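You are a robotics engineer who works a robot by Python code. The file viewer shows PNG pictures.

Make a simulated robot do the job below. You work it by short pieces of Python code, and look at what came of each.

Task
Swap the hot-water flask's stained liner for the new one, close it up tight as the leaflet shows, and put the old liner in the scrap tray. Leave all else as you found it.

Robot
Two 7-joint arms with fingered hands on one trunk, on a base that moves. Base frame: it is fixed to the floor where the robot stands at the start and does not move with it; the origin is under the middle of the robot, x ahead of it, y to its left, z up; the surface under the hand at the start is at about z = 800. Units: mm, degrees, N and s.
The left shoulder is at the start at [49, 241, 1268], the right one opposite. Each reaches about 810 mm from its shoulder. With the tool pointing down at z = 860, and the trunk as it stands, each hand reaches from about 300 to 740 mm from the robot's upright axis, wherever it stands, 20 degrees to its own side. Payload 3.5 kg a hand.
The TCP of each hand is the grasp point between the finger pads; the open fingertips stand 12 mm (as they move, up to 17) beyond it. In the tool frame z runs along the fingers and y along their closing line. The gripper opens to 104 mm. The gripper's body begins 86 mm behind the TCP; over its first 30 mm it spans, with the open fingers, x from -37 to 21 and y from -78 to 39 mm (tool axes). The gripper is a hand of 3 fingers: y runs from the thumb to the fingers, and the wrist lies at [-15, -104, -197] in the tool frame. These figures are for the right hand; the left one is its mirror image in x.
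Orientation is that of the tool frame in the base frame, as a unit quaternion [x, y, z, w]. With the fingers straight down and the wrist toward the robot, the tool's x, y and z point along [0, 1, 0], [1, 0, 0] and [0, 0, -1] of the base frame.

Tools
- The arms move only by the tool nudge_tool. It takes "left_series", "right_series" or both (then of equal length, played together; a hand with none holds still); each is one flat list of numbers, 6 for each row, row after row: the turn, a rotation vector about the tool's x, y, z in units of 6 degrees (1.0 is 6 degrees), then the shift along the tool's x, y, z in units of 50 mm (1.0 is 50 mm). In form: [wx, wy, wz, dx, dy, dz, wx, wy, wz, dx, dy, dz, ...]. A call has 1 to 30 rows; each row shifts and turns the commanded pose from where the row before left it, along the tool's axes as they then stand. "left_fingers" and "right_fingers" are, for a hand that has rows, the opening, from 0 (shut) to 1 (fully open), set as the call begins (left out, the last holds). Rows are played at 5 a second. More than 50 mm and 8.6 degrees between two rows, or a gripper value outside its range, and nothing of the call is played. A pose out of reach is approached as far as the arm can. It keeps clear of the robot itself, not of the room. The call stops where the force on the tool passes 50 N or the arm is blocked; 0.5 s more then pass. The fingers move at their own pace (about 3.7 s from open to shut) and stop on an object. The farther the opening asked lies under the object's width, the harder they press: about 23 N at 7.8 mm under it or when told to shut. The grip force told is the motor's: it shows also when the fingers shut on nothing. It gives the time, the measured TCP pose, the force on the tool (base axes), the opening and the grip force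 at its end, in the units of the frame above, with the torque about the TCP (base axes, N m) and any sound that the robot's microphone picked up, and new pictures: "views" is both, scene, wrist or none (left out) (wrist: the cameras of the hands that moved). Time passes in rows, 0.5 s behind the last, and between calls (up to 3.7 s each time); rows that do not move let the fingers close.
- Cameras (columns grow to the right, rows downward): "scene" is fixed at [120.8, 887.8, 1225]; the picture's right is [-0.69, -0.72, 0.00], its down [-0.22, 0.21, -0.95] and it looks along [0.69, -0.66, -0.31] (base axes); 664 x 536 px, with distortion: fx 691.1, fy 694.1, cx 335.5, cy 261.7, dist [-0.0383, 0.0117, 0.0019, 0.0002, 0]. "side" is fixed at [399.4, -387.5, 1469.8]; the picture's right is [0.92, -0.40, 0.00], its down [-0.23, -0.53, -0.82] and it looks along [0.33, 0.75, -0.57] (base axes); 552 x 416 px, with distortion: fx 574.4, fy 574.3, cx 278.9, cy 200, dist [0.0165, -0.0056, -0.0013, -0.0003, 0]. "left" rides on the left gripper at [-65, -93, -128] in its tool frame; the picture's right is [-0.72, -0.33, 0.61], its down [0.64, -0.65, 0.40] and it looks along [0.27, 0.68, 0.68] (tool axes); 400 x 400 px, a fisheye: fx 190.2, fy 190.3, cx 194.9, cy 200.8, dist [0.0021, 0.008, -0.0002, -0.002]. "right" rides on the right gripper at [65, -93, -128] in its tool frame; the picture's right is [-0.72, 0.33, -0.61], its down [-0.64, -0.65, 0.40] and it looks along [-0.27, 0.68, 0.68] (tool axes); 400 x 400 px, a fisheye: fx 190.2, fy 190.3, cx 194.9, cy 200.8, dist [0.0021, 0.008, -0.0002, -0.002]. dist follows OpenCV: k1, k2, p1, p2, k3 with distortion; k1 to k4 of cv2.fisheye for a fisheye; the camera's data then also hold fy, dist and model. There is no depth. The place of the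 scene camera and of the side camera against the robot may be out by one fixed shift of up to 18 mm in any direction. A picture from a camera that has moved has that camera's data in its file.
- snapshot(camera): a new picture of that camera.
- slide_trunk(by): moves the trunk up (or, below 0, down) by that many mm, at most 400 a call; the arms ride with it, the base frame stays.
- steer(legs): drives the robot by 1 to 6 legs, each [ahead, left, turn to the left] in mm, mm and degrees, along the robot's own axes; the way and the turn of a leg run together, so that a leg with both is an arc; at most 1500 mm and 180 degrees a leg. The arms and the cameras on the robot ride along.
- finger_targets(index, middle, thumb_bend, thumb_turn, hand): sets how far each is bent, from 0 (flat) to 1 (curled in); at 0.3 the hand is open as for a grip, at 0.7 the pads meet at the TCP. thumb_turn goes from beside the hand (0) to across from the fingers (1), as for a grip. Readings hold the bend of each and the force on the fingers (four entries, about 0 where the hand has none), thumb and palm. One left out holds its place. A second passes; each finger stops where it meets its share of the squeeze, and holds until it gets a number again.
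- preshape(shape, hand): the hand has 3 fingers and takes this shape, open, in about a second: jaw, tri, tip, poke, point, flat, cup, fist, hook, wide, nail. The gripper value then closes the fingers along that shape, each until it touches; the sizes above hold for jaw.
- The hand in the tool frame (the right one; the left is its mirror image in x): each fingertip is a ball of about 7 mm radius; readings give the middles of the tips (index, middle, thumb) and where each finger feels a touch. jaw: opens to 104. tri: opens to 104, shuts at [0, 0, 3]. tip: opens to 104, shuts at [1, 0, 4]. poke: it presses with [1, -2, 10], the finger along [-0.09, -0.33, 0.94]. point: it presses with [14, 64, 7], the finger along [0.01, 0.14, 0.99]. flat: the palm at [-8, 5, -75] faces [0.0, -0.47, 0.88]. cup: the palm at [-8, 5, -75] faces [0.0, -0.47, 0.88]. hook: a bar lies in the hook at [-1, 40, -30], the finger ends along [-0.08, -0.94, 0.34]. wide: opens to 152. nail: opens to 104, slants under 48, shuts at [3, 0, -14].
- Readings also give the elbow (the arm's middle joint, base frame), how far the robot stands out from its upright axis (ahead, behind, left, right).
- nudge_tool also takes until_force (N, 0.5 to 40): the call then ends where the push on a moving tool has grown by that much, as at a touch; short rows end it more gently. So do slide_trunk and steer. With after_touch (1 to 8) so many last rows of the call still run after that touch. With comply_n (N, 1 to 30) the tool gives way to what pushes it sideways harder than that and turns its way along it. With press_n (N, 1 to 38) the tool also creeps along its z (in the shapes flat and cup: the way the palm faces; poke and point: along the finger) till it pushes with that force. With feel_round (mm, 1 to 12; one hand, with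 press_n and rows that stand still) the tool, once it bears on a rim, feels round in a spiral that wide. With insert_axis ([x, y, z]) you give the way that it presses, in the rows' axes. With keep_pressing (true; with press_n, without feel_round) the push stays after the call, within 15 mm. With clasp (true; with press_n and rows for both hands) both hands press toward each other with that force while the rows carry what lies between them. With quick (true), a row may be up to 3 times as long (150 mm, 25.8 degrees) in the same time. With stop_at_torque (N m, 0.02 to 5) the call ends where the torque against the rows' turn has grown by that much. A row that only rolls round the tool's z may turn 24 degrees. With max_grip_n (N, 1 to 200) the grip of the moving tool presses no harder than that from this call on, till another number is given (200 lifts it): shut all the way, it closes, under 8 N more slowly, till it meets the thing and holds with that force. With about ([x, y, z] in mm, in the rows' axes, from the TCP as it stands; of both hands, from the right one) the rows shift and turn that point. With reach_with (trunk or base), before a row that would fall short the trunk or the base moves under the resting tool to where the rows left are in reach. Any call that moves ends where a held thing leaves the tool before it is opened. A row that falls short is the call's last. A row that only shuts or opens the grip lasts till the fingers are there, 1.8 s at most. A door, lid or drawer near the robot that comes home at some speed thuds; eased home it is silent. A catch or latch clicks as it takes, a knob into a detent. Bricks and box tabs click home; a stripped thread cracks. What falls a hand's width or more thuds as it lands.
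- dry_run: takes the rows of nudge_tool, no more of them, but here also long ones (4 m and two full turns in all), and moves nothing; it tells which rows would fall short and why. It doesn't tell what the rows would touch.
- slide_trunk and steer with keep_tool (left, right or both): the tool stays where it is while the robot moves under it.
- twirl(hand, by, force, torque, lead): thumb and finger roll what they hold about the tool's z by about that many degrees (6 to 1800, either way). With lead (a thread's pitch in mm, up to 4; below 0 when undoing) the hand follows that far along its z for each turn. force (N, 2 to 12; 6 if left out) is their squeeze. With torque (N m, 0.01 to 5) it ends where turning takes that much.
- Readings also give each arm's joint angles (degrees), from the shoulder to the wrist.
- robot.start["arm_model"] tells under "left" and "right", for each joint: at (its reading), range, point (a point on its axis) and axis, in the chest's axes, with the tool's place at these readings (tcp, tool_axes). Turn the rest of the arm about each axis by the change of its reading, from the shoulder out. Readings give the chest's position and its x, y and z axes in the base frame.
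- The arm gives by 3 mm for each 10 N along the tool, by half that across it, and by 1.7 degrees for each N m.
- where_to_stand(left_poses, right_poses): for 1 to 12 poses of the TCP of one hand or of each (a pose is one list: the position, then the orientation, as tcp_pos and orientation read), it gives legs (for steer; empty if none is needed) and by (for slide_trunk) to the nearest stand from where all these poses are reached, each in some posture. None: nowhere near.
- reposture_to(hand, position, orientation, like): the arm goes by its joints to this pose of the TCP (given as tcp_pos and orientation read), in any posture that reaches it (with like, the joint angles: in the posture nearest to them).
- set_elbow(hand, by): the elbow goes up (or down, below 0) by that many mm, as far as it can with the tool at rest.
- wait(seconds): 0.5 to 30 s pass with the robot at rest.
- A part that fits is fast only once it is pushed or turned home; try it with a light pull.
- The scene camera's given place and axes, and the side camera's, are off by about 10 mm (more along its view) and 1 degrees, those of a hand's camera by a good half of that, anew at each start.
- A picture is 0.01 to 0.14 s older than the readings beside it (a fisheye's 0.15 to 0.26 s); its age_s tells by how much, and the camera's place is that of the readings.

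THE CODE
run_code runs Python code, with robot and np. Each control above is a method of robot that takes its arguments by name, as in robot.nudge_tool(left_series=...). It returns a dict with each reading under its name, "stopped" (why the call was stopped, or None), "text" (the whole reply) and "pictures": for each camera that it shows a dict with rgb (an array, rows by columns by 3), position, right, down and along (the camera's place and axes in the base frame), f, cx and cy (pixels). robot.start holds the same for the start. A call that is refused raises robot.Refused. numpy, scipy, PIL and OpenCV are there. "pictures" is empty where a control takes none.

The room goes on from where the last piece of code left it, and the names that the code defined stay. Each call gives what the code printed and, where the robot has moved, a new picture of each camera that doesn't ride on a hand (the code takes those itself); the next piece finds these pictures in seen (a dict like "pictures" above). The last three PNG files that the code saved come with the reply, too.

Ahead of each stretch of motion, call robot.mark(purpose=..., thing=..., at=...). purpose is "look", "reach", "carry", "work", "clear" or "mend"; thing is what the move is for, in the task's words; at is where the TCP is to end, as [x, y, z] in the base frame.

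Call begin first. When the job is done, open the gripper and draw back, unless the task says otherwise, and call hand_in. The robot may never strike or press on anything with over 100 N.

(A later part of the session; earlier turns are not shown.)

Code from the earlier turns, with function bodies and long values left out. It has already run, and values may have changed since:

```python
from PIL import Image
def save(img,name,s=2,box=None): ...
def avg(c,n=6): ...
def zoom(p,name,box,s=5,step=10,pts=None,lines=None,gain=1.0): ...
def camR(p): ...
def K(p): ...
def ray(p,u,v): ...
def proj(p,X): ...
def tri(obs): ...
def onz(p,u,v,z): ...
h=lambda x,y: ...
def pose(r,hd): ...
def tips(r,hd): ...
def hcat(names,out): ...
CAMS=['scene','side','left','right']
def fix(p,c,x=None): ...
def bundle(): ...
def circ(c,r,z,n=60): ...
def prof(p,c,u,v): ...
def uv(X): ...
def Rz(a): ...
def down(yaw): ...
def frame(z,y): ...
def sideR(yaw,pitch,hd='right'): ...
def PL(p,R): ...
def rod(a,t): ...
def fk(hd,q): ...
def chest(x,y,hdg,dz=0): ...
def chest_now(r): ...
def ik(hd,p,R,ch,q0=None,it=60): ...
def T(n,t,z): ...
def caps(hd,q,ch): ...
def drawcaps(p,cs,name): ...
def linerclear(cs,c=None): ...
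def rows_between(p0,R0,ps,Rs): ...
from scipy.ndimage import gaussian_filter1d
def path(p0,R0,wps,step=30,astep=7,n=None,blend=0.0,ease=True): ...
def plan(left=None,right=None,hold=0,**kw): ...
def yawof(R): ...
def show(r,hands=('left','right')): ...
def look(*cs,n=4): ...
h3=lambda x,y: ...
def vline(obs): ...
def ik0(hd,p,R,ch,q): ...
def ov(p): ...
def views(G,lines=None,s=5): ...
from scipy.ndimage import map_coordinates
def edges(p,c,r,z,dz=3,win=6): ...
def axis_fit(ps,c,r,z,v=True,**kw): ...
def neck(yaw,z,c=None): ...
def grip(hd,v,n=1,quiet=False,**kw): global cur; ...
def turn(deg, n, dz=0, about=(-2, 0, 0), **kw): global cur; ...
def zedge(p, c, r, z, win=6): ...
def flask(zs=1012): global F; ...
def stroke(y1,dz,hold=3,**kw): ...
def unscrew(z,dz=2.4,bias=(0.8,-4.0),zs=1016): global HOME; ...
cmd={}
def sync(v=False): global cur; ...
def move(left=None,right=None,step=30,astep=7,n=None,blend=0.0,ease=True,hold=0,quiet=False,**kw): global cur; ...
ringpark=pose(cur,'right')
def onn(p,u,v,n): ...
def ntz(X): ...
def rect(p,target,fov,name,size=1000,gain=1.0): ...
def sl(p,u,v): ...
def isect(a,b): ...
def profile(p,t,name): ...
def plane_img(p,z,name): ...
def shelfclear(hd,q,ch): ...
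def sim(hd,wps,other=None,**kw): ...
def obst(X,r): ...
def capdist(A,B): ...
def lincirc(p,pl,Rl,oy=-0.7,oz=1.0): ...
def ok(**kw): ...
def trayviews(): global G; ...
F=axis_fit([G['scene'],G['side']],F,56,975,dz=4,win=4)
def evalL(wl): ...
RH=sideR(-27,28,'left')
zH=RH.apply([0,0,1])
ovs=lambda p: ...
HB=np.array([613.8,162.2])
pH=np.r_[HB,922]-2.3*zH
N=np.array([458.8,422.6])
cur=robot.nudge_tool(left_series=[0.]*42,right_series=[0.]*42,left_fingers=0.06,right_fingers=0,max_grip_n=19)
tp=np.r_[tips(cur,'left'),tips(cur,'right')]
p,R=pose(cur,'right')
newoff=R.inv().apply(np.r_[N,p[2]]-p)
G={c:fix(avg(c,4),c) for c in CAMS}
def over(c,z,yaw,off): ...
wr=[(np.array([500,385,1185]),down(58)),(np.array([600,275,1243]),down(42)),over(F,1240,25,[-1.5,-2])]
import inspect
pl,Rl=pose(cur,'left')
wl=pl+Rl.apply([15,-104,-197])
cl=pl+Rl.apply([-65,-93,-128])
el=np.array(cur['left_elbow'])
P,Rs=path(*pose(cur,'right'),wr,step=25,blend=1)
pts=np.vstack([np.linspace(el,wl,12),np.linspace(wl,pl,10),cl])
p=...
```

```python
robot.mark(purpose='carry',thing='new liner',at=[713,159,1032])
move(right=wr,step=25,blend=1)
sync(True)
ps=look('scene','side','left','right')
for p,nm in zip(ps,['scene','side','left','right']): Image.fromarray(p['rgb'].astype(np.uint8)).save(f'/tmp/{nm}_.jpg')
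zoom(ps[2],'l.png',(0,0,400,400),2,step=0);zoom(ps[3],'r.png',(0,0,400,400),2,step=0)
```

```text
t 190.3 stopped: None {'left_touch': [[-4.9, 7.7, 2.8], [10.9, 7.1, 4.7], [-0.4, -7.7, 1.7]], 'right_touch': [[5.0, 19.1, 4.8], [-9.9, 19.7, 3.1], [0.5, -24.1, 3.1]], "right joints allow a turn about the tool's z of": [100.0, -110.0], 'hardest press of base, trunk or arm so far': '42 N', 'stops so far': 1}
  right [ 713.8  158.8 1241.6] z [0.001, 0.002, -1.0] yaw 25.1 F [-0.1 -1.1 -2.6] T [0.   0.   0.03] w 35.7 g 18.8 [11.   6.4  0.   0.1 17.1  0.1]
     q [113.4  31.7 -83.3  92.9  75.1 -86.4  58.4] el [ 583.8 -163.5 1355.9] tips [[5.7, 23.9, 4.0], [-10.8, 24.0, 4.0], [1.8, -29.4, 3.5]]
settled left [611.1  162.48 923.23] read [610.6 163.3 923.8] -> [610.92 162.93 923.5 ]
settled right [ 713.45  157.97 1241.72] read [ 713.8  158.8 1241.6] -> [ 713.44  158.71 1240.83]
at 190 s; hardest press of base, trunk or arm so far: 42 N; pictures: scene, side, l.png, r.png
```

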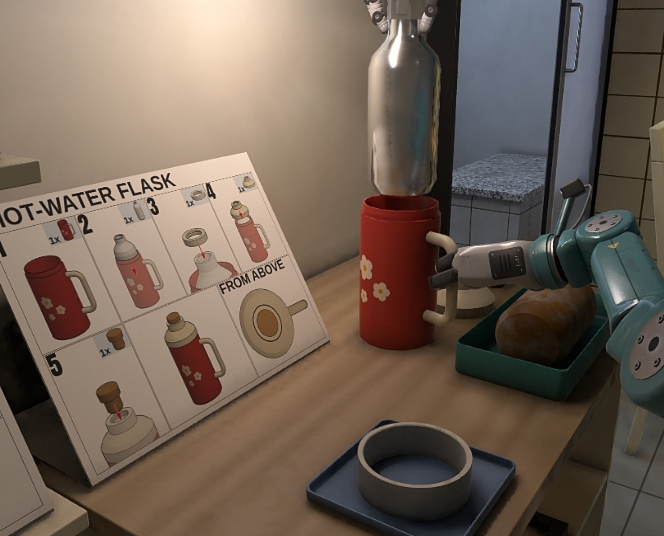

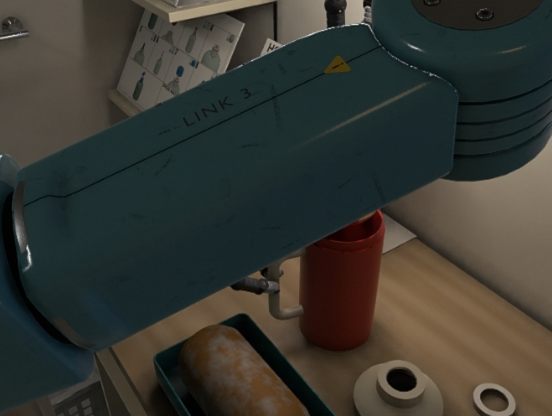

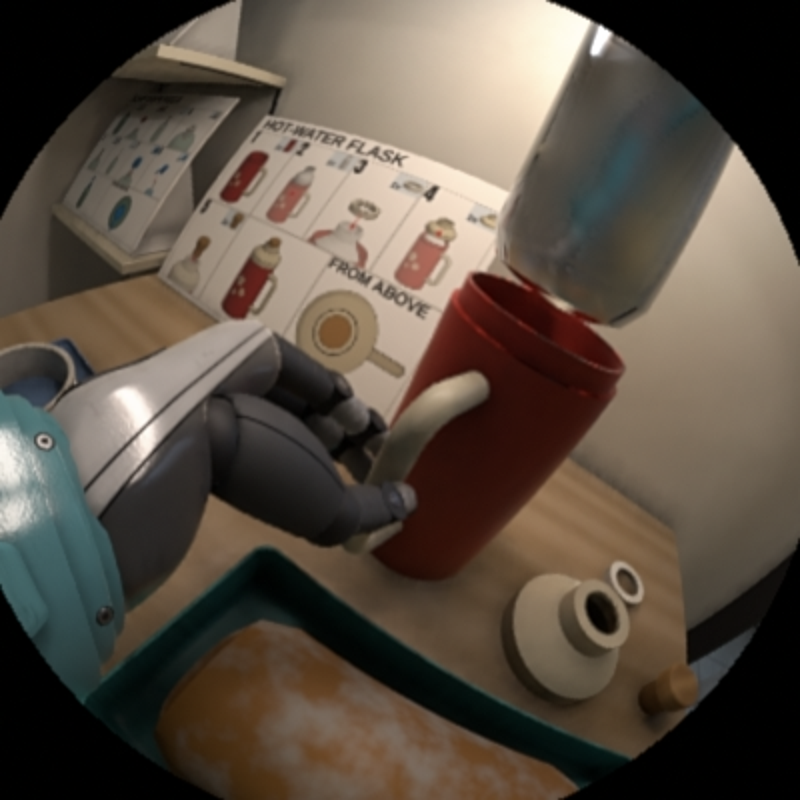

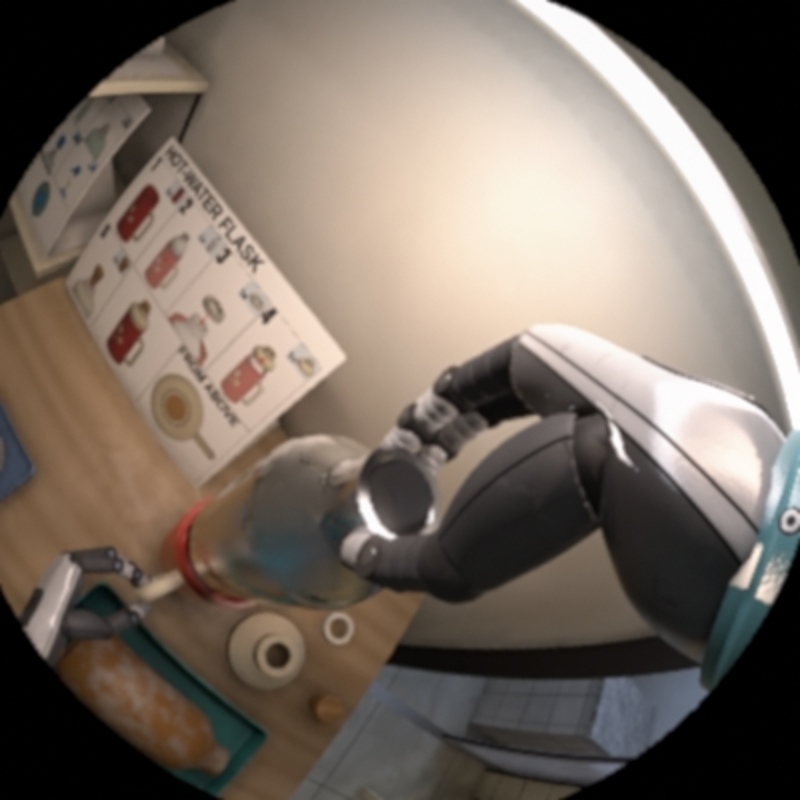

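```python
ps=look('scene','left')
Fs=axis_fit(ps,F,56,982,dz=4)
Fb=axis_fit(ps,F,56,830,dz=4)
A={z:axis_fit(ps,F,48,z,dz=5,win=8) for z in (1045,1060,1090,1130)}
L=[circ(Fs,56,982) if False else None]
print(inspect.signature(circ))
```

```text
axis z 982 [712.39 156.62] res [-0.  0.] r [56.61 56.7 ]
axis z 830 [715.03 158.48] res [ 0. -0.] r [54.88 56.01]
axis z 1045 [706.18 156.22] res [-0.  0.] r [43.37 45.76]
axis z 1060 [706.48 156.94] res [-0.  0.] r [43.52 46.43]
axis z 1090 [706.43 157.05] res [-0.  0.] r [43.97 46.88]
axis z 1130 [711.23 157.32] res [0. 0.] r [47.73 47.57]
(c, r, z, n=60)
at 190 s; hardest press of base, trunk or arm so far: 42 N; pictures: none, as the robot has not moved
```

```python
def sil(p,c,r,z0,z1):
    o=p['position'];d=np.r_[np.array(c)-o[:2],0];D_=np.linalg.norm(d);d/=D_;m=np.array([-d[1],d[0],0]);a=np.arcsin(r/D_);out=[]
    for sg in(1,-1):
        nn=sg*m*np.cos(a)-d*np.sin(a)
        out.append(proj(p,np.array([np.r_[c,z]+r*nn for z in np.linspace(z0,z1,12)])))
    return np.vstack(out)
for p,nm,box,s in ((ps[0],'a.png',(350,30,460,250),5),(ps[1],'b.png',(215,10,385,230),5)):
    zoom(p,nm,box,s,pts=np.vstack([sil(p,Fs,48,1025,1180),sil(p,Fs,56.5,950,985)]),gain=1.6)
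hcat(['a.png','b.png'],'c.png')
```

```text
at 190 s; hardest press of base, trunk or arm so far: 42 N; pictures: c.png
```

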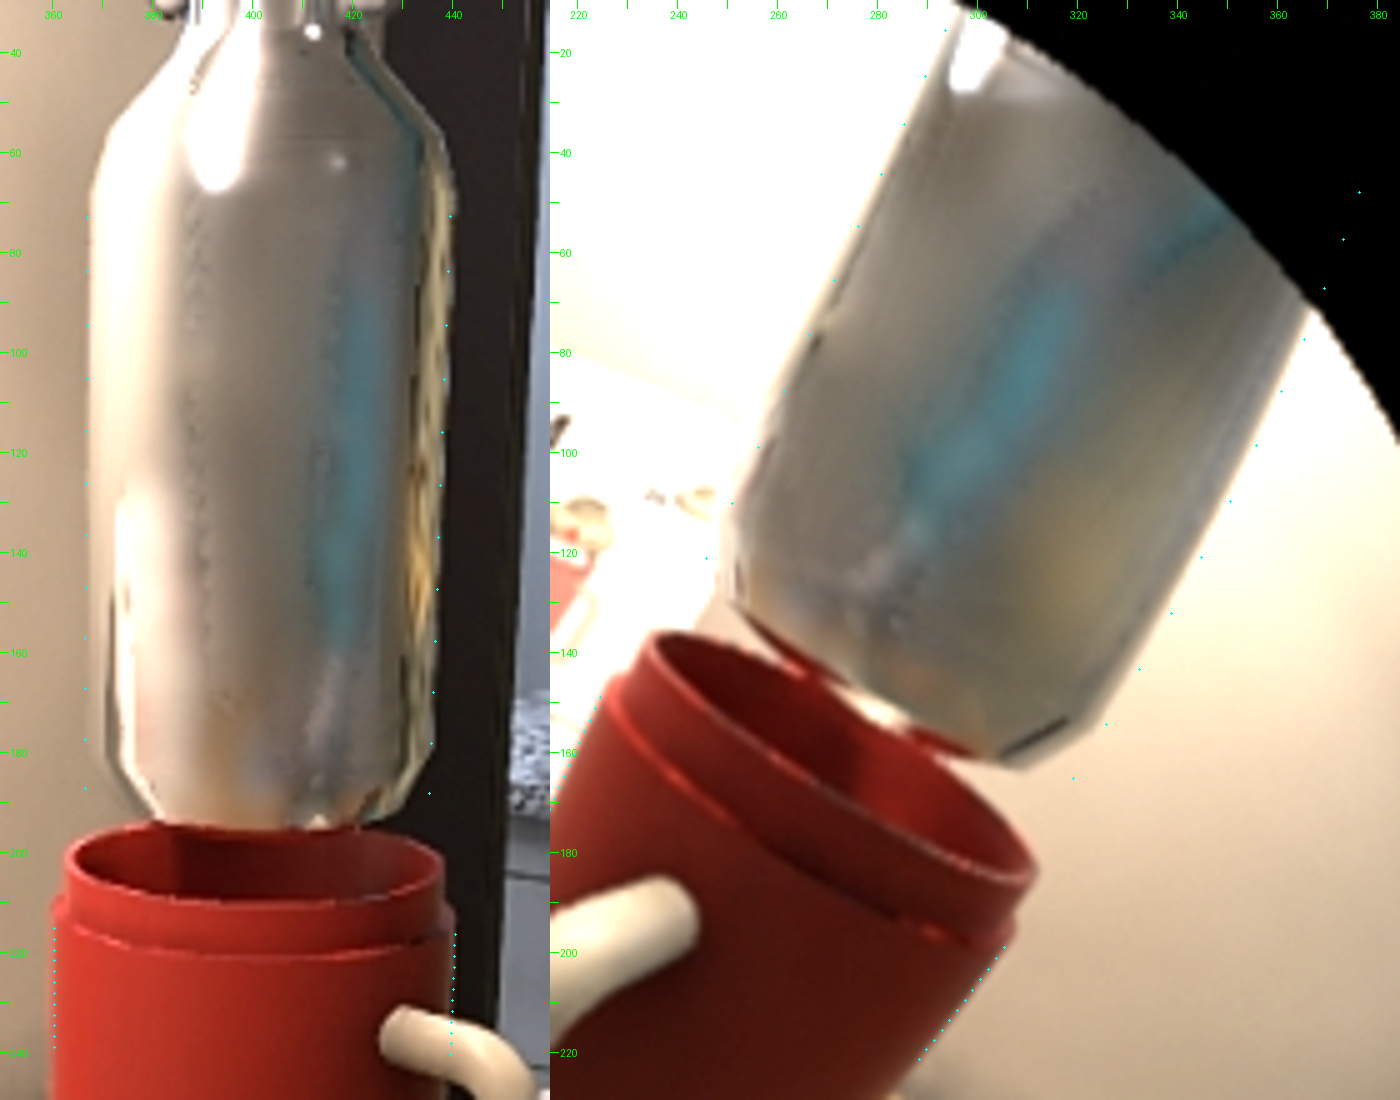

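```python
F=Fs.copy()
w=[over(F,1170,25,[-1.5,-2.3]),over(F,1029,25,[-1.3,-1.8])]
if ok(right=w,step=10):
    move(right=w,step=10,ease=False,until_force=6)
```

```text
t 199.5 stopped: stopped in row 22 (right hand): the force on the tool changed by as much as was asked; the commanded pose now lies on the row's line, as far along as the tool got {'left_touch': [[-4.8, 7.4, 1.9], [11.0, 6.9, 4.4], [-0.2, -8.4, 1.9]], 'right_touch': [[4.8, 19.0, 4.2], [-10.0, 18.7, 3.7], [0.2, -25.6, 3.4]], "right joints allow a turn about the tool's z of": [120.0, -120.0], 'hardest press of base, trunk or arm so far': '42 N', 'stops so far': 1, 'stopped in row 22 (right hand)': "the force on the tool changed by as much as was asked; the commanded pose now lies on the row's line, as far along as the tool got"}
  right [ 712.6  160.7 1034.1] z [0.0, 0.0, -1.0] yaw 25.1 F [ 0.6  0.1 -1.7] T [ 0.    0.02 -0.02] w 35.6 g 19.1 [10.   6.7  0.   0.1 16.7  0. ]
     q [ 92.9  34.7 -94.2 102.1  52.2 -71.2  72.3] el [ 593.7 -174.5 1255.3] tips [[5.7, 23.9, 4.0], [-10.7, 23.1, 4.0], [0.7, -29.4, 2.5]]
at 199 s; hardest press of base, trunk or arm so far: 42 N; pictures: scene, side
```

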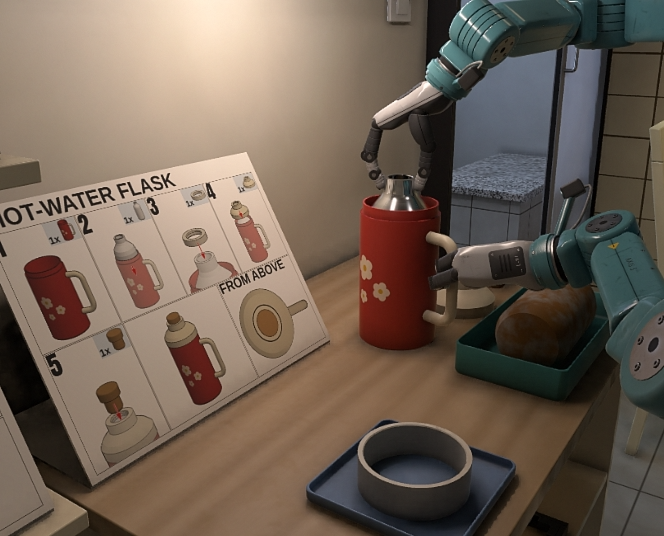

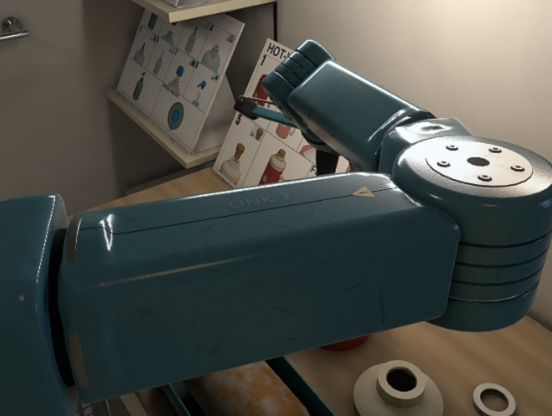

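```python
sync(True)
ps=look('scene','left','right')
print([zedge(p,F,19,1040,4) for p in ps[:2]])
zoom(ps[0],'a.png',(355,150,445,235),8,pts=proj(ps[0],circ(F,19,1041.2,24)),gain=1.3)
zoom(ps[1],'b.png',(225,100,335,210),7,pts=proj(ps[1],circ(F,19,1037.8,24)),gain=1.3)
hcat(['a.png','b.png'],'c.png')
```

```text
settled left [611.11 162.4  923.14] read [610.6 163.2 923.8] -> [610.89 162.86 923.48]
settled right [ 713.31  160.47 1035.45] read [ 712.6  160.7 1034.1] -> [ 712.96  160.59 1034.77]
[np.float64(1041.15), np.float64(1041.26)]
at 199 s; hardest press of base, trunk or arm so far: 42 N; pictures: c.png
```

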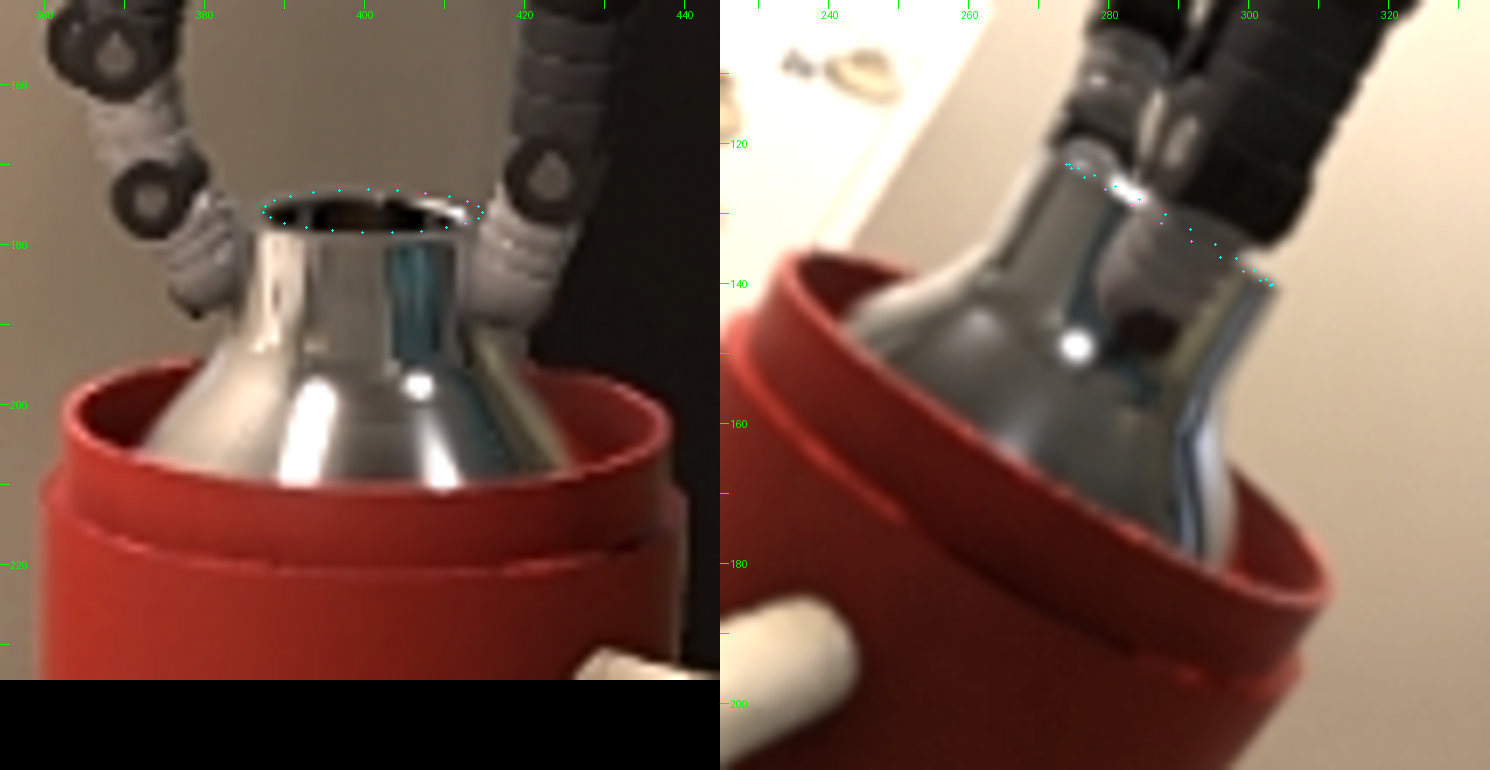

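```python
robot.mark(purpose='work',thing='new liner',at=[713,160,1032])
grip('right',0.0,n=4,press_n=5); cmd.pop('right',None)
sync(True)
ps=look('scene','left','side','right')
print(zedge(ps[0],F,19,1040,4))
print(ringpark)
rc=ringpark[0]+ringpark[1].apply([-1.5,-3,0]);print(rc)
for p,nm in zip(ps[1:],'abd'):
    u=proj(p,np.array([[rc[0],rc[1],808]]))[0];print(u)
    h=32 if nm=='b' else 20
    zoom(p,nm+'.png',(int(u[0])-h,int(u[1])-h,int(u[0])+h,int(u[1])+h),8*32/h,pts=proj(p,circ(rc[:2],26,811.5,24)),gain=1.3)
hcat(['a.png','b.png','d.png'],'c.png')
```

```text
t 200.4 stopped: None {'left_mean force': [0.5, -0.16, 0.77], 'left_touch': [[-5.5, 7.3, 2.5], [11.6, 6.6, 4.8], [0.5, -8.8, 1.7]], 'right_mean force': [-0.18, -0.76, 0.24], 'right_touch': [[4.8, 19.3, 3.8], [-9.8, 18.3, 4.0], [0.6, -25.2, 3.0]], "right joints allow a turn about the tool's z of": [120.0, -120.0], 'hardest press of base, trunk or arm so far': '42 N', 'stops so far': 1}
  left [610.6 163.2 923.8] z [0.785, -0.401, -0.472] yaw 62.8 F [ 0.9  0.7 -0.2] T [ 0.   -0.01  0.02] w 13.1 g 11.3 [6.  3.8 0.  0.  9.4 0. ]
     q [ 29.5   8.1 -74.8  98.6 -38.  -72.3 146.5] el [228.3 371.8 992.7] tips [[-5.2, 11.3, 2.7], [11.3, 12.1, 3.5], [0.1, -13.7, 2.9]]
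  right [ 712.7  160.7 1033.7] z [0.001, 0.002, -1.0] yaw 25.1 F [-0.6  0.   1.7] T [-0.03  0.   -0.03] w 35.6 g 19.3 [10.1  6.7  0.   0.  17.   0. ]
     q [ 92.8  34.7 -94.2 102.   52.1 -71.2  72.3] el [ 593.7 -174.5 1255.3] tips [[5.7, 23.9, 4.0], [-10.7, 23.1, 4.0], [0.7, -29.4, 2.5]]
settled left [611.02 162.43 923.16] read [610.6 163.2 923.8] -> [610.85 162.84 923.48]
settled right [ 713.47  160.4  1035.1 ] read [ 712.7  160.7 1033.7] -> [ 713.09  160.55 1034.4 ]
1041.14
(array([839.92, -54.08, 812.27]), Rotation.from_matrix(array([[-0.42,  0.91,  0.  ],
                            [ 0.91,  0.42,  0.  ],
                            [-0.  ,  0.  , -1.  ]])))
[837.84 -56.71 812.26]
[314.18 290.63]
[495.77 403.19]
[214.59 317.89]
at 200 s; hardest press of base, trunk or arm so far: 42 N; pictures: scene, side, c.png
```

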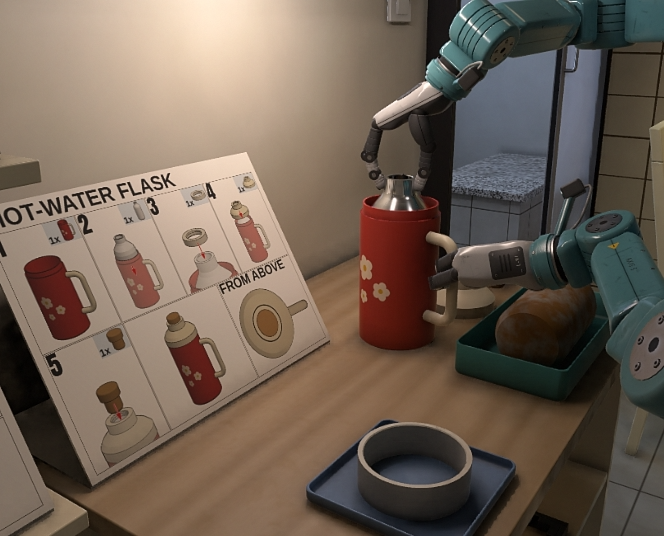

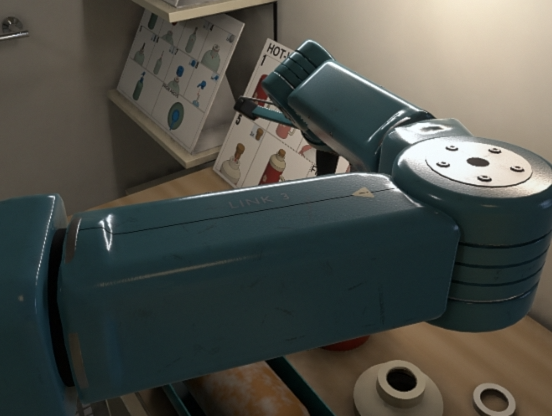

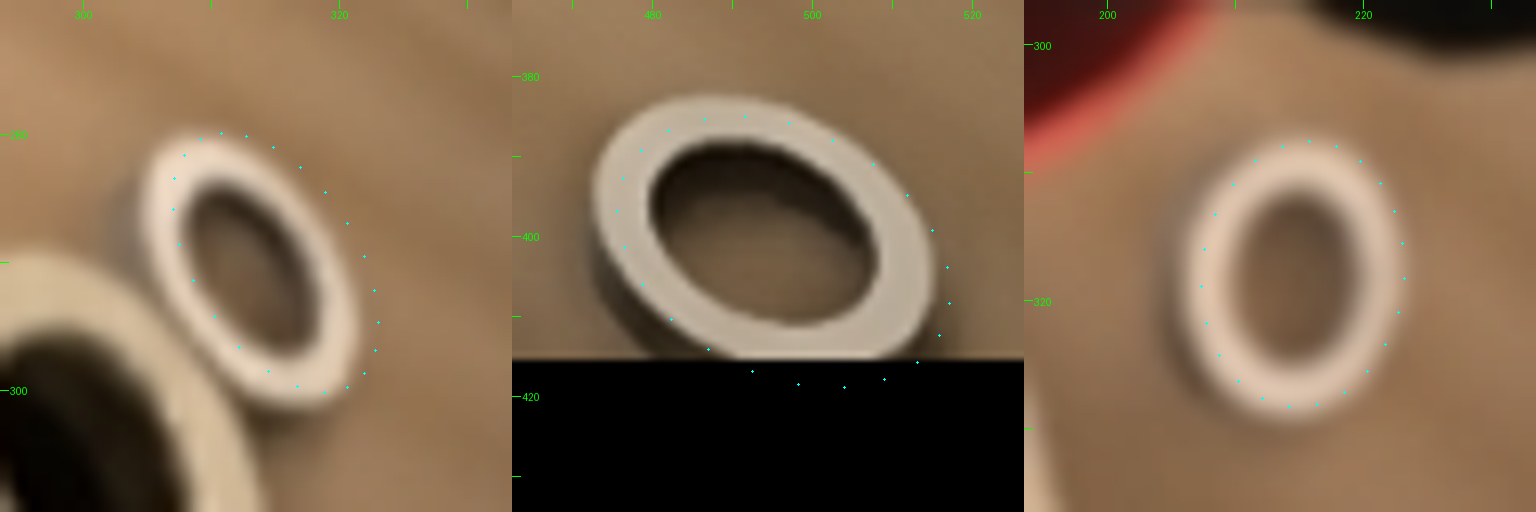

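```python
robot.mark(purpose='reach',thing='seal ring',at=[838,-53,813])
p,R=pose(cur,'right')
tg=np.array([838.0,-53.0,0])
w=[(p+[0,0,35],down(25)),((770,60,1060),down(25)),((830,-40,940),down(25)),(tg+[0,0,860],down(25)),(tg+[0,0,840],down(25))]
if ok(right=w,step=30,blend=1):
    a=plan(right=w,step=30,blend=1)['right_series']
    cur=robot.nudge_tool(right_series=[0.0]*18+a,right_fingers=0.68,max_grip_n=15);cmd['right']=(np.array(w[-1][0],float),w[-1][1]);show(cur)
    sync(True)
    pr=look('right')[0]
    rc=tg+down(25).apply([-1.5,-3,0])
    zoom(pr,'r.png',(130,190,270,330),6,pts=proj(pr,circ(rc[:2],26,811.5,24)))
```

```text
t 206.6 stopped: None {'left_touch': [[-5.4, 7.2, 2.9], [10.4, 6.4, 4.3], [0.2, -9.1, 2.3]], "right joints allow a turn about the tool's z of": [100.0, 0.0], 'hardest press of base, trunk or arm so far': '42 N', 'stops so far': 1}
  left [610.5 163.4 923.7] z [0.785, -0.401, -0.471] yaw 62.9 F [0.2 0.  0.3] T [-0.01  0.02 -0.02] w 12.5 g 10.1 [6.1 3.7 0.  0.  9.4 0.1]
     q [ 29.5   8.1 -74.8  98.7 -38.  -72.3 146.5] el [228.3 371.8 992.7] tips [[-6.7, 10.9, 4.6], [10.3, 12.2, 4.7], [0.1, -13.7, 2.9]]
  right [837.1 -51.1 833.6] z [-0.002, 0.001, -1.0] yaw 25.2 F [ 0.   0.4 -1.1] T [ 0.   -0.02 -0.04] w 71.7 g 0.0 [0.  0.  0.  0.  0.1 0.1]
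     q [ 71.6  49.4 -99.6  68.7  58.5 -26.3  39.7] el [ 556.9 -256.8 1175.8] tips [[6.0, 42.2, 3.9], [-11.5, 41.7, 3.4], [0.5, -43.6, 3.5]]
settled left [610.97 162.64 923.12] read [610.5 163.4 923.7] -> [610.79 162.93 923.45]
settled right [836.93 -52.68 834.8 ] read [837.1 -51.1 833.6] -> [837.01 -51.89 834.2 ]
at 207 s; hardest press of base, trunk or arm so far: 42 N; pictures: scene, side, r.png
```

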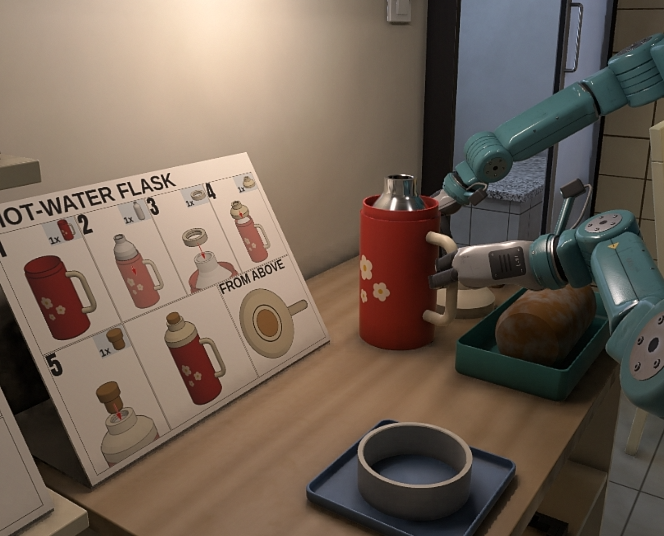

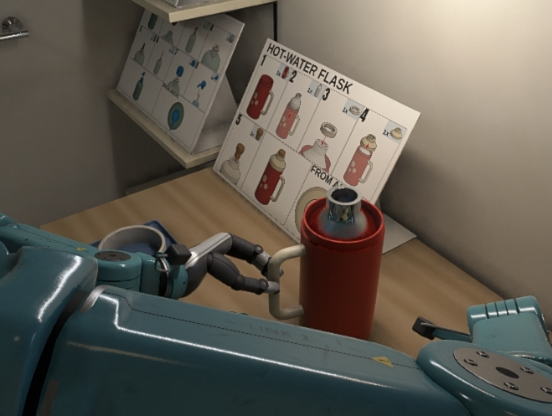

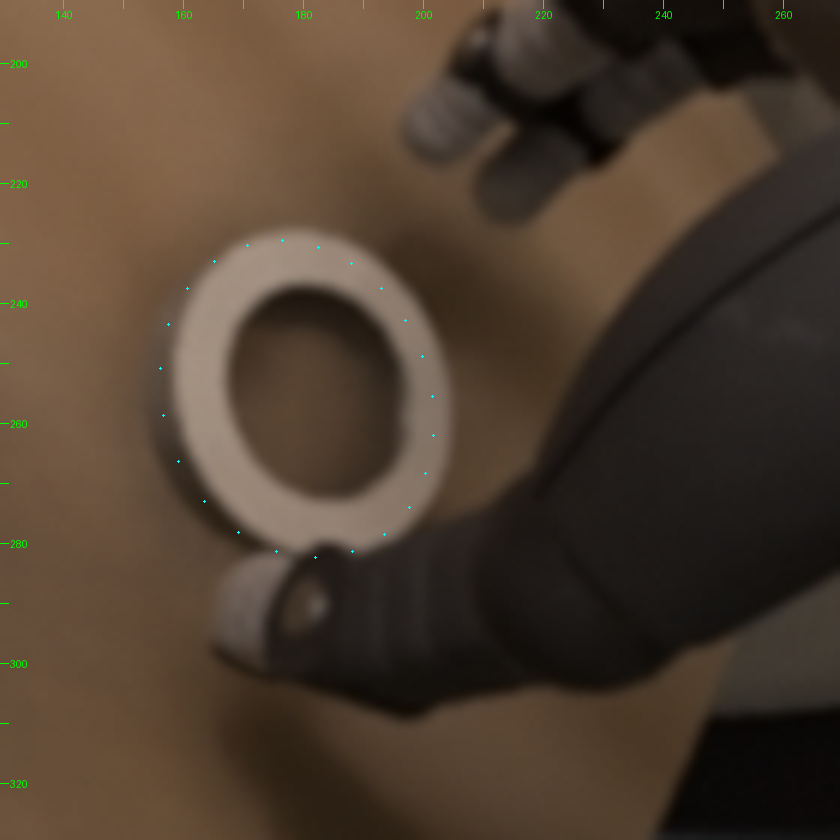

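```python
from scipy.optimize import least_squares
def fitcirc(p,c,r,z,win=4,n=48,mask=None,v=True):
    c=np.array(c[:2],float)
    for it in range(3):
        pts=[]
        for a in np.linspace(0,2*np.pi,n,endpoint=False):
            s=np.arange(-win,win+.01,.2);d=np.array([np.cos(a),np.sin(a)])
            X=np.c_[c+np.outer(r+s,d),np.full(len(s),z)];u=proj(p,X)
            if mask is not None and not mask(a,u[len(s)//2]): continue
            acc=np.array([map_coordinates(p['rgb'][...,k].astype(float),[u[:,1],u[:,0]],order=1) for k in range(3)])
            g=np.linalg.norm(gaussian_filter1d(acc,3,axis=1,order=1,mode='nearest'),axis=0)
            w=np.clip(g-.6*g.max(),0,None);w[np.abs(s-s[g.argmax()])>2]=0
            pts.append(c+(r+(w@s)/w.sum())*d)
        pts=np.array(pts)
        q=least_squares(lambda x:np.linalg.norm(pts-x[:2],axis=1)-x[2],np.r_[c,r],loss='cauchy',f_scale=.3)
        c=q.x[:2];r=q.x[2]
    if v: print('circle z',z,c,'r %.2f'%r,'med res %.2f'%np.median(np.abs(q.fun)))
    return c,r
c1,_=fitcirc(pr,rc[:2]+[2,-2],17,811.5);c2,_=fitcirc(pr,c1,26,811.5,win=3)
ps=look('scene','side','left')
F=axis_fit(ps,F,56.5,982,dz=4)
fitcirc(ps[1],F,19,1041.2,win=2.5)
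N_=axis_fit(ps,F,19,1031,dz=4,win=3)
```

```text
circle z 811.5 [838.97 -56.54] r 17.81 med res 0.08
circle z 811.5 [839.27 -56.51] r 26.95 med res 0.12
axis z 982 [712.01 157.35] res [-0.33 -0.39  0.42] r [56.32 56.63 56.62]
circle z 1041.2 [711.85 158.59] r 17.10 med res 0.30
axis z 1031 [713.29 157.02] res [ 0.46  0.55 -0.6 ] r [18.73 19.73 20.51]
at 207 s; hardest press of base, trunk or arm so far: 42 N; pictures: none, as the robot has not moved
```

```python
RC=np.array([839.0,-56.5])
w=[over(RC,818,25,[-1.5,-2])]
cmd.pop('right',None)
print(pose(cur,'right')[0],w[0][0])
if ok(right=w,step=8):
    move(right=w,step=8,until_force=4,quiet=True);show(cur,['right']);cmd.pop('right',None);sync(True)
```

```text
[837.01 -51.89 834.2 ] [840.18 -54.3  818.  ]
t 207.8 stopped: None {'left_touch': [[-5.3, 7.3, 2.3], [9.8, 6.9, 5.8], [0.0, -9.1, 2.0]], "right joints allow a turn about the tool's z of": [90.0, 0.0], 'hardest press of base, trunk or arm so far': '42 N', 'stops so far': 1}
  right [840.7 -55.6 819. ] z [-0.002, 0.001, -1.0] yaw 25.2 F [-0.4 -0.4  0. ] T [-0.03 -0.01  0.02] w 71.7 g 0.1 [0.  0.  0.  0.1 0.  0.1]
     q [ 70.1  47.5 -99.9  64.3  61.1 -23.9  36.7] el [ 556.8 -244.9 1167.2] tips [[6.0, 42.2, 3.9], [-11.5, 41.7, 3.4], [0.5, -43.6, 3.5]]
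settled left [611.04 162.49 923.17] read [610.6 163.4 923.8] -> [610.81 162.94 923.47]
settled right [840.42 -54.52 820.2 ] read [840.7 -55.6 819. ] -> [840.56 -55.06 819.6 ]
at 208 s; hardest press of base, trunk or arm so far: 42 N; pictures: scene, side
```

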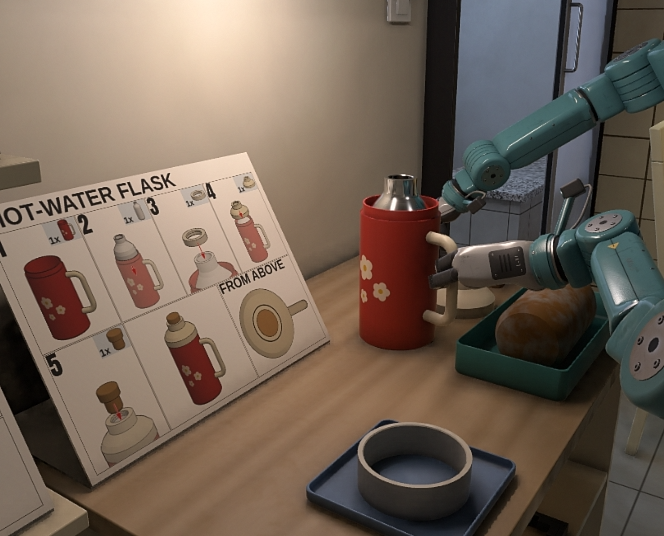

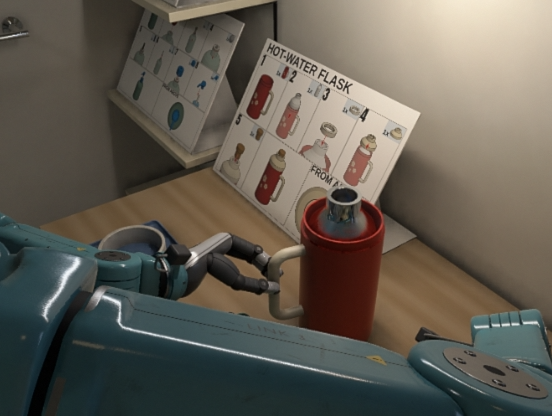

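```python
w=[over(RC,812.3,25,[-1.5,-2])]
move(right=w,step=4,until_force=3,quiet=True);show(cur,['right'])
grip('right',0.3,max_grip_n=15,quiet=True);show(cur,['right']);cmd.pop('right',None);sync(True)
pr=look('right')[0]
c1,_=fitcirc(pr,RC,17.8,811.5)
p,R=pose(cur,'right');print('in tool',R.inv().apply(np.r_[c1,811.5]-p))
zoom(pr,'r.png',(130,180,270,320),6,pts=proj(pr,circ(c1,17.8,811.5,24)))
```

```text
t 208.9 stopped: None {'left_touch': [[-6.0, 6.7, 2.6], [9.9, 7.4, 5.5], [-0.5, -8.7, 2.7]], "right joints allow a turn about the tool's z of": [90.0, 0.0], 'hardest press of base, trunk or arm so far': '42 N', 'stops so far': 1}
  right [839.9 -54.4 812.7] z [-0.002, 0.001, -1.0] yaw 24.7 F [0.3 0.1 0.4] T [-0.01  0.01  0.  ] w 71.7 g 0.1 [0.  0.  0.1 0.  0.  0. ]
     q [ 69.1  46.9 -99.5  63.6  59.5 -23.6  38.3] el [ 558.1 -242.9 1164.5] tips [[6.0, 42.2, 3.9], [-11.5, 41.7, 3.4], [0.5, -43.6, 3.5]]
t 210.4 stopped: None {'left_mean force': [0.01, 0.39, 0.54], 'left_touch': [[-5.1, 6.7, 1.7], [10.3, 6.8, 4.5], [0.3, -8.7, 2.4]], 'right_mean force': [-0.21, 0.09, 0.13], 'right_touch': [[5.6, 22.7, 4.3], [-8.8, 20.9, 3.5], [0.8, -27.5, 2.7]], "right joints allow a turn about the tool's z of": [90.0, 0.0], 'hardest press of base, trunk or arm so far': '42 N', 'stops so far': 1}
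  right [839.7 -54.1 812.7] z [-0.002, 0.001, -1.0] yaw 24.7 F [ 0.  -0.1 -0.7] T [ 0.05 -0.03  0.01] w 43.1 g 15.2 [ 9.9  4.7  0.1  0.  15.   0.1]
     q [ 69.1  46.9 -99.5  63.6  59.5 -23.6  38.4] el [ 558.1 -242.9 1164.5] tips [[6.1, 27.5, 4.1], [-12.9, 25.5, 3.4], [-0.5, -33.1, 2.2]]
settled left [610.85 162.61 923.08] read [610.4 163.4 923.7] -> [610.72 162.97 923.43]
settled right [840.41 -54.69 813.96] read [839.7 -54.1 812.7] -> [840.06 -54.4  813.33]
circle z 811.5 [840.15 -55.4 ] r 17.94 med res 0.08
in tool [-0.95 -0.33  1.83]
at 210 s; hardest press of base, trunk or arm so far: 42 N; pictures: scene, side, r.png
```

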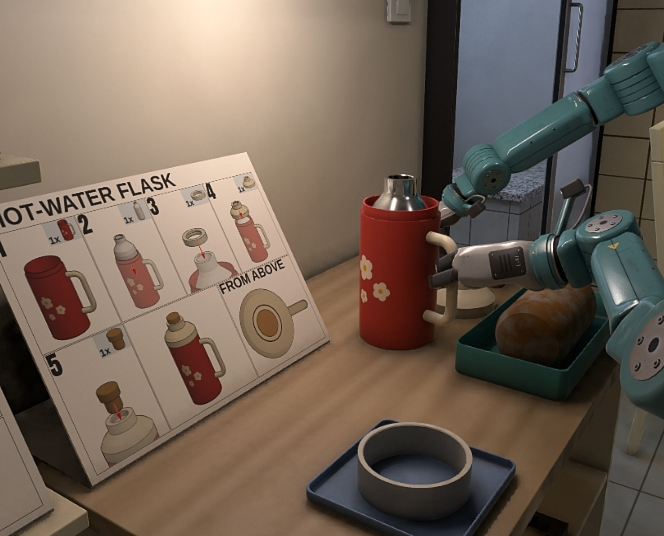

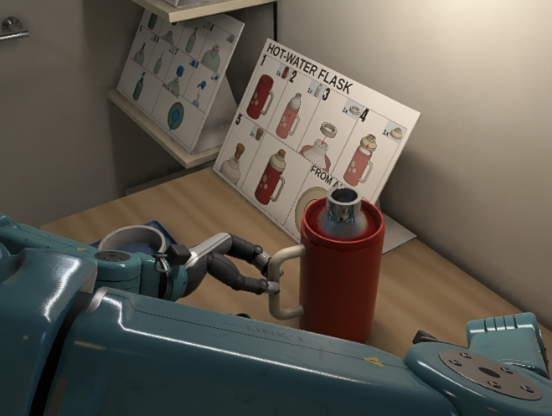

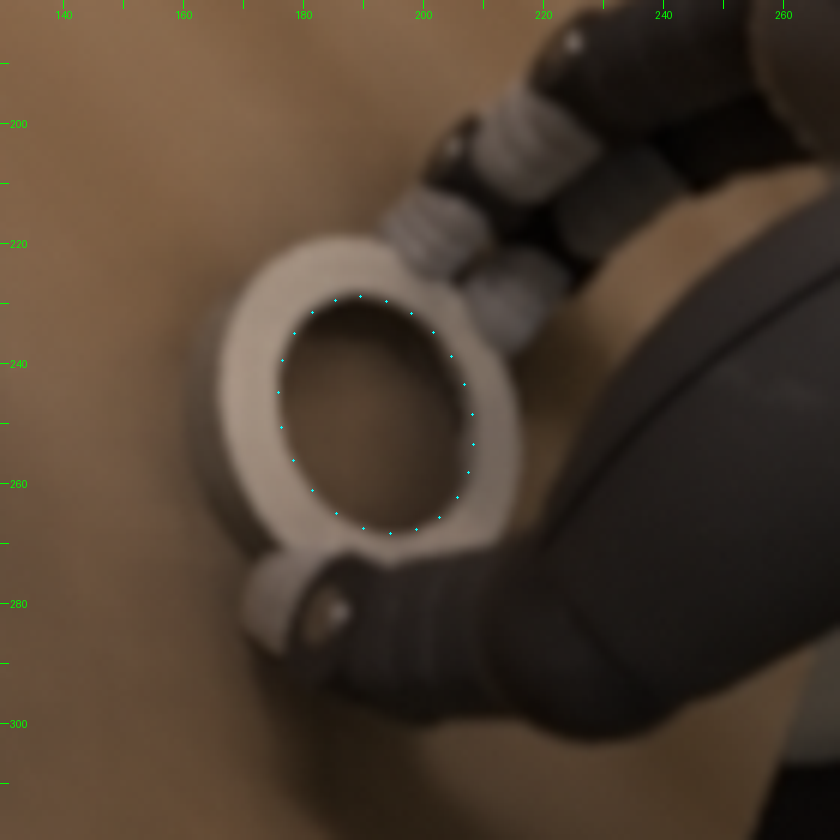

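```python
robot.mark(purpose='carry',thing='seal ring',at=[714,160,1043])
NK=np.array([712.5,157.6])
p,R=pose(cur,'right')
e=over(NK,1058,25,[-1.3,-2.3])
w=[(p+[0,0,40],down(25)),((828,-35,960),down(25)),((785,40,1070),down(25)),(e[0]+[8,-14,18],down(25)),e]
if ok(right=w,step=30,blend=1):
    move(right=w,step=30,blend=1,quiet=True);show(cur,['right']);sync(True)
    ps=look('scene','left','right')
    zoom(ps[0],'a.png',(365,140,435,210),8,gain=1.3)
    zoom(ps[1],'b.png',(255,85,335,165),7,gain=1.0)
    zoom(ps[2],'d.png',(140,205,230,295),6,gain=1.0)
    hcat(['a.png','b.png','d.png'],'c.png')
```

```text
t 214.3 stopped: None {'left_touch': [[-5.3, 7.1, 2.1], [11.0, 6.4, 4.2], [-1.0, -9.8, 1.9]], 'right_touch': [[6.2, 22.8, 4.4], [-8.6, 20.1, 3.8], [0.9, -28.2, 2.8]], "right joints allow a turn about the tool's z of": [120.0, -120.0], 'hardest press of base, trunk or arm so far': '42 N', 'stops so far': 1}
  right [ 714.4  159.8 1058. ] z [-0.002, 0.001, -1.0] yaw 25.1 F [-0.1 -0.1  0.1] T [ 0.   -0.02 -0.02] w 41.7 g 14.6 [10.6  4.3  0.1  0.1 15.   0. ]
     q [ 94.9  35.  -92.1 102.2  55.2 -73.4  70.3] el [ 598.1 -175.3 1265.6] tips [[7.7, 27.0, 3.7], [-11.4, 25.3, 3.9], [-0.5, -33.1, 2.2]]
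settled left [611.17 162.35 923.12] read [610.6 163.2 923.7] -> [610.8  162.87 923.42]
settled right [ 714.26  159.4  1058.96] read [ 714.4  159.8 1058. ] -> [ 714.18  159.68 1058.24]
at 214 s; hardest press of base, trunk or arm so far: 42 N; pictures: scene, side, c.png
```

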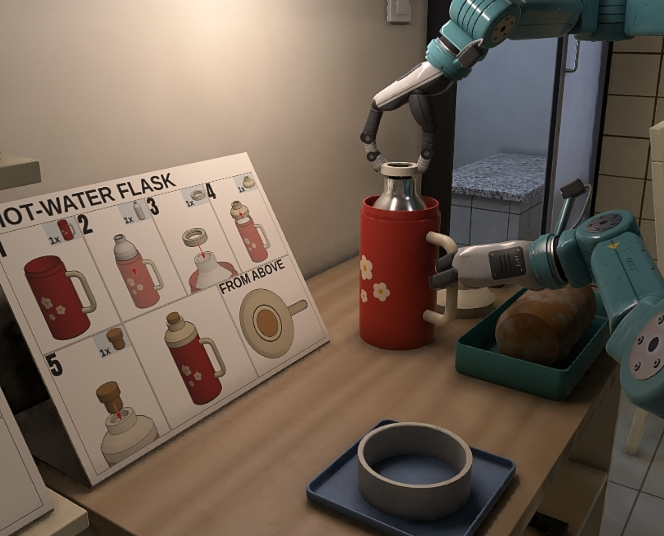

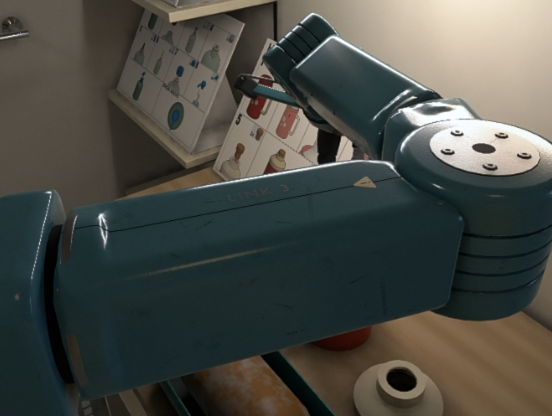

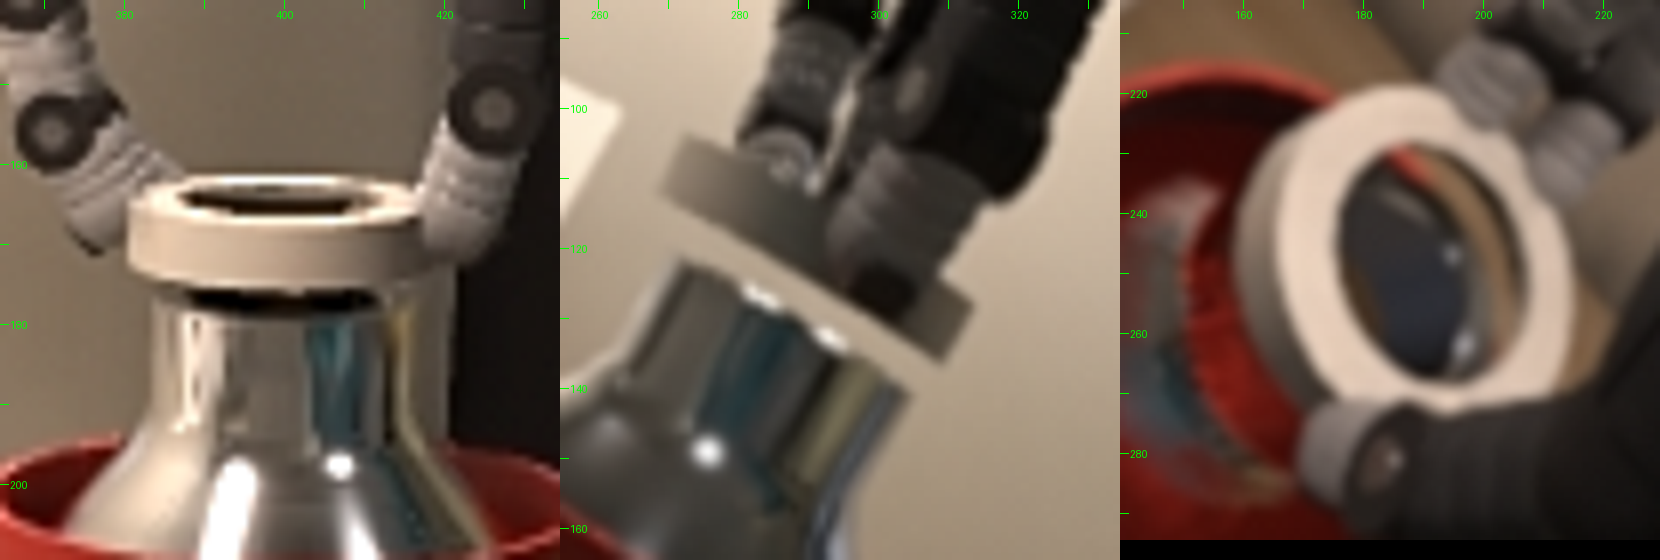

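```python
for p in ps[:2]:
    print([np.round(edges(p,NK,r,z,dz=1.5,win=w_)[1:],2).tolist() for r,z,w_ in ((21.5,1034,3),(21.5,1030,3),(26.5,1050,5),(26.5,1052,5))],edges(p,NK,21,1030)[0])
p,R=pose(cur,'right')
c1,_=fitcirc(ps[2],NK,17.8,p[2]-1.8);print('in tool',R.inv().apply(np.r_[c1,p[2]]-p))
zoom(ps[0],'a.png',(370,150,430,200),12,gain=1.3,pts=np.vstack([sil(ps[0],NK,21.5,1025,1040),sil(ps[0],NK,26.5,1047,1058)]))
zoom(ps[1],'b.png',(260,95,320,155),12,gain=1.0,pts=np.vstack([sil(ps[1],NK,21.5,1025,1040),sil(ps[1],NK,26.5,1045,1056)]))
hcat(['a.png','b.png'],'c.png')
```

```text
[[-0.86, 19.98], [2.03, 21.26], [2.49, 25.51], [2.54, 25.39]] [0.76 0.65]
[[-0.46, 21.14], [-0.29, 21.18], [2.57, 26.2], [2.63, 26.25]] [-0.2   0.98]
circle z 1056.4397086297522 [713.46 159.08] r 17.73 med res 0.15
in tool [-0.23 -0.91  0.  ]
at 214 s; hardest press of base, trunk or arm so far: 42 N; pictures: c.png
```

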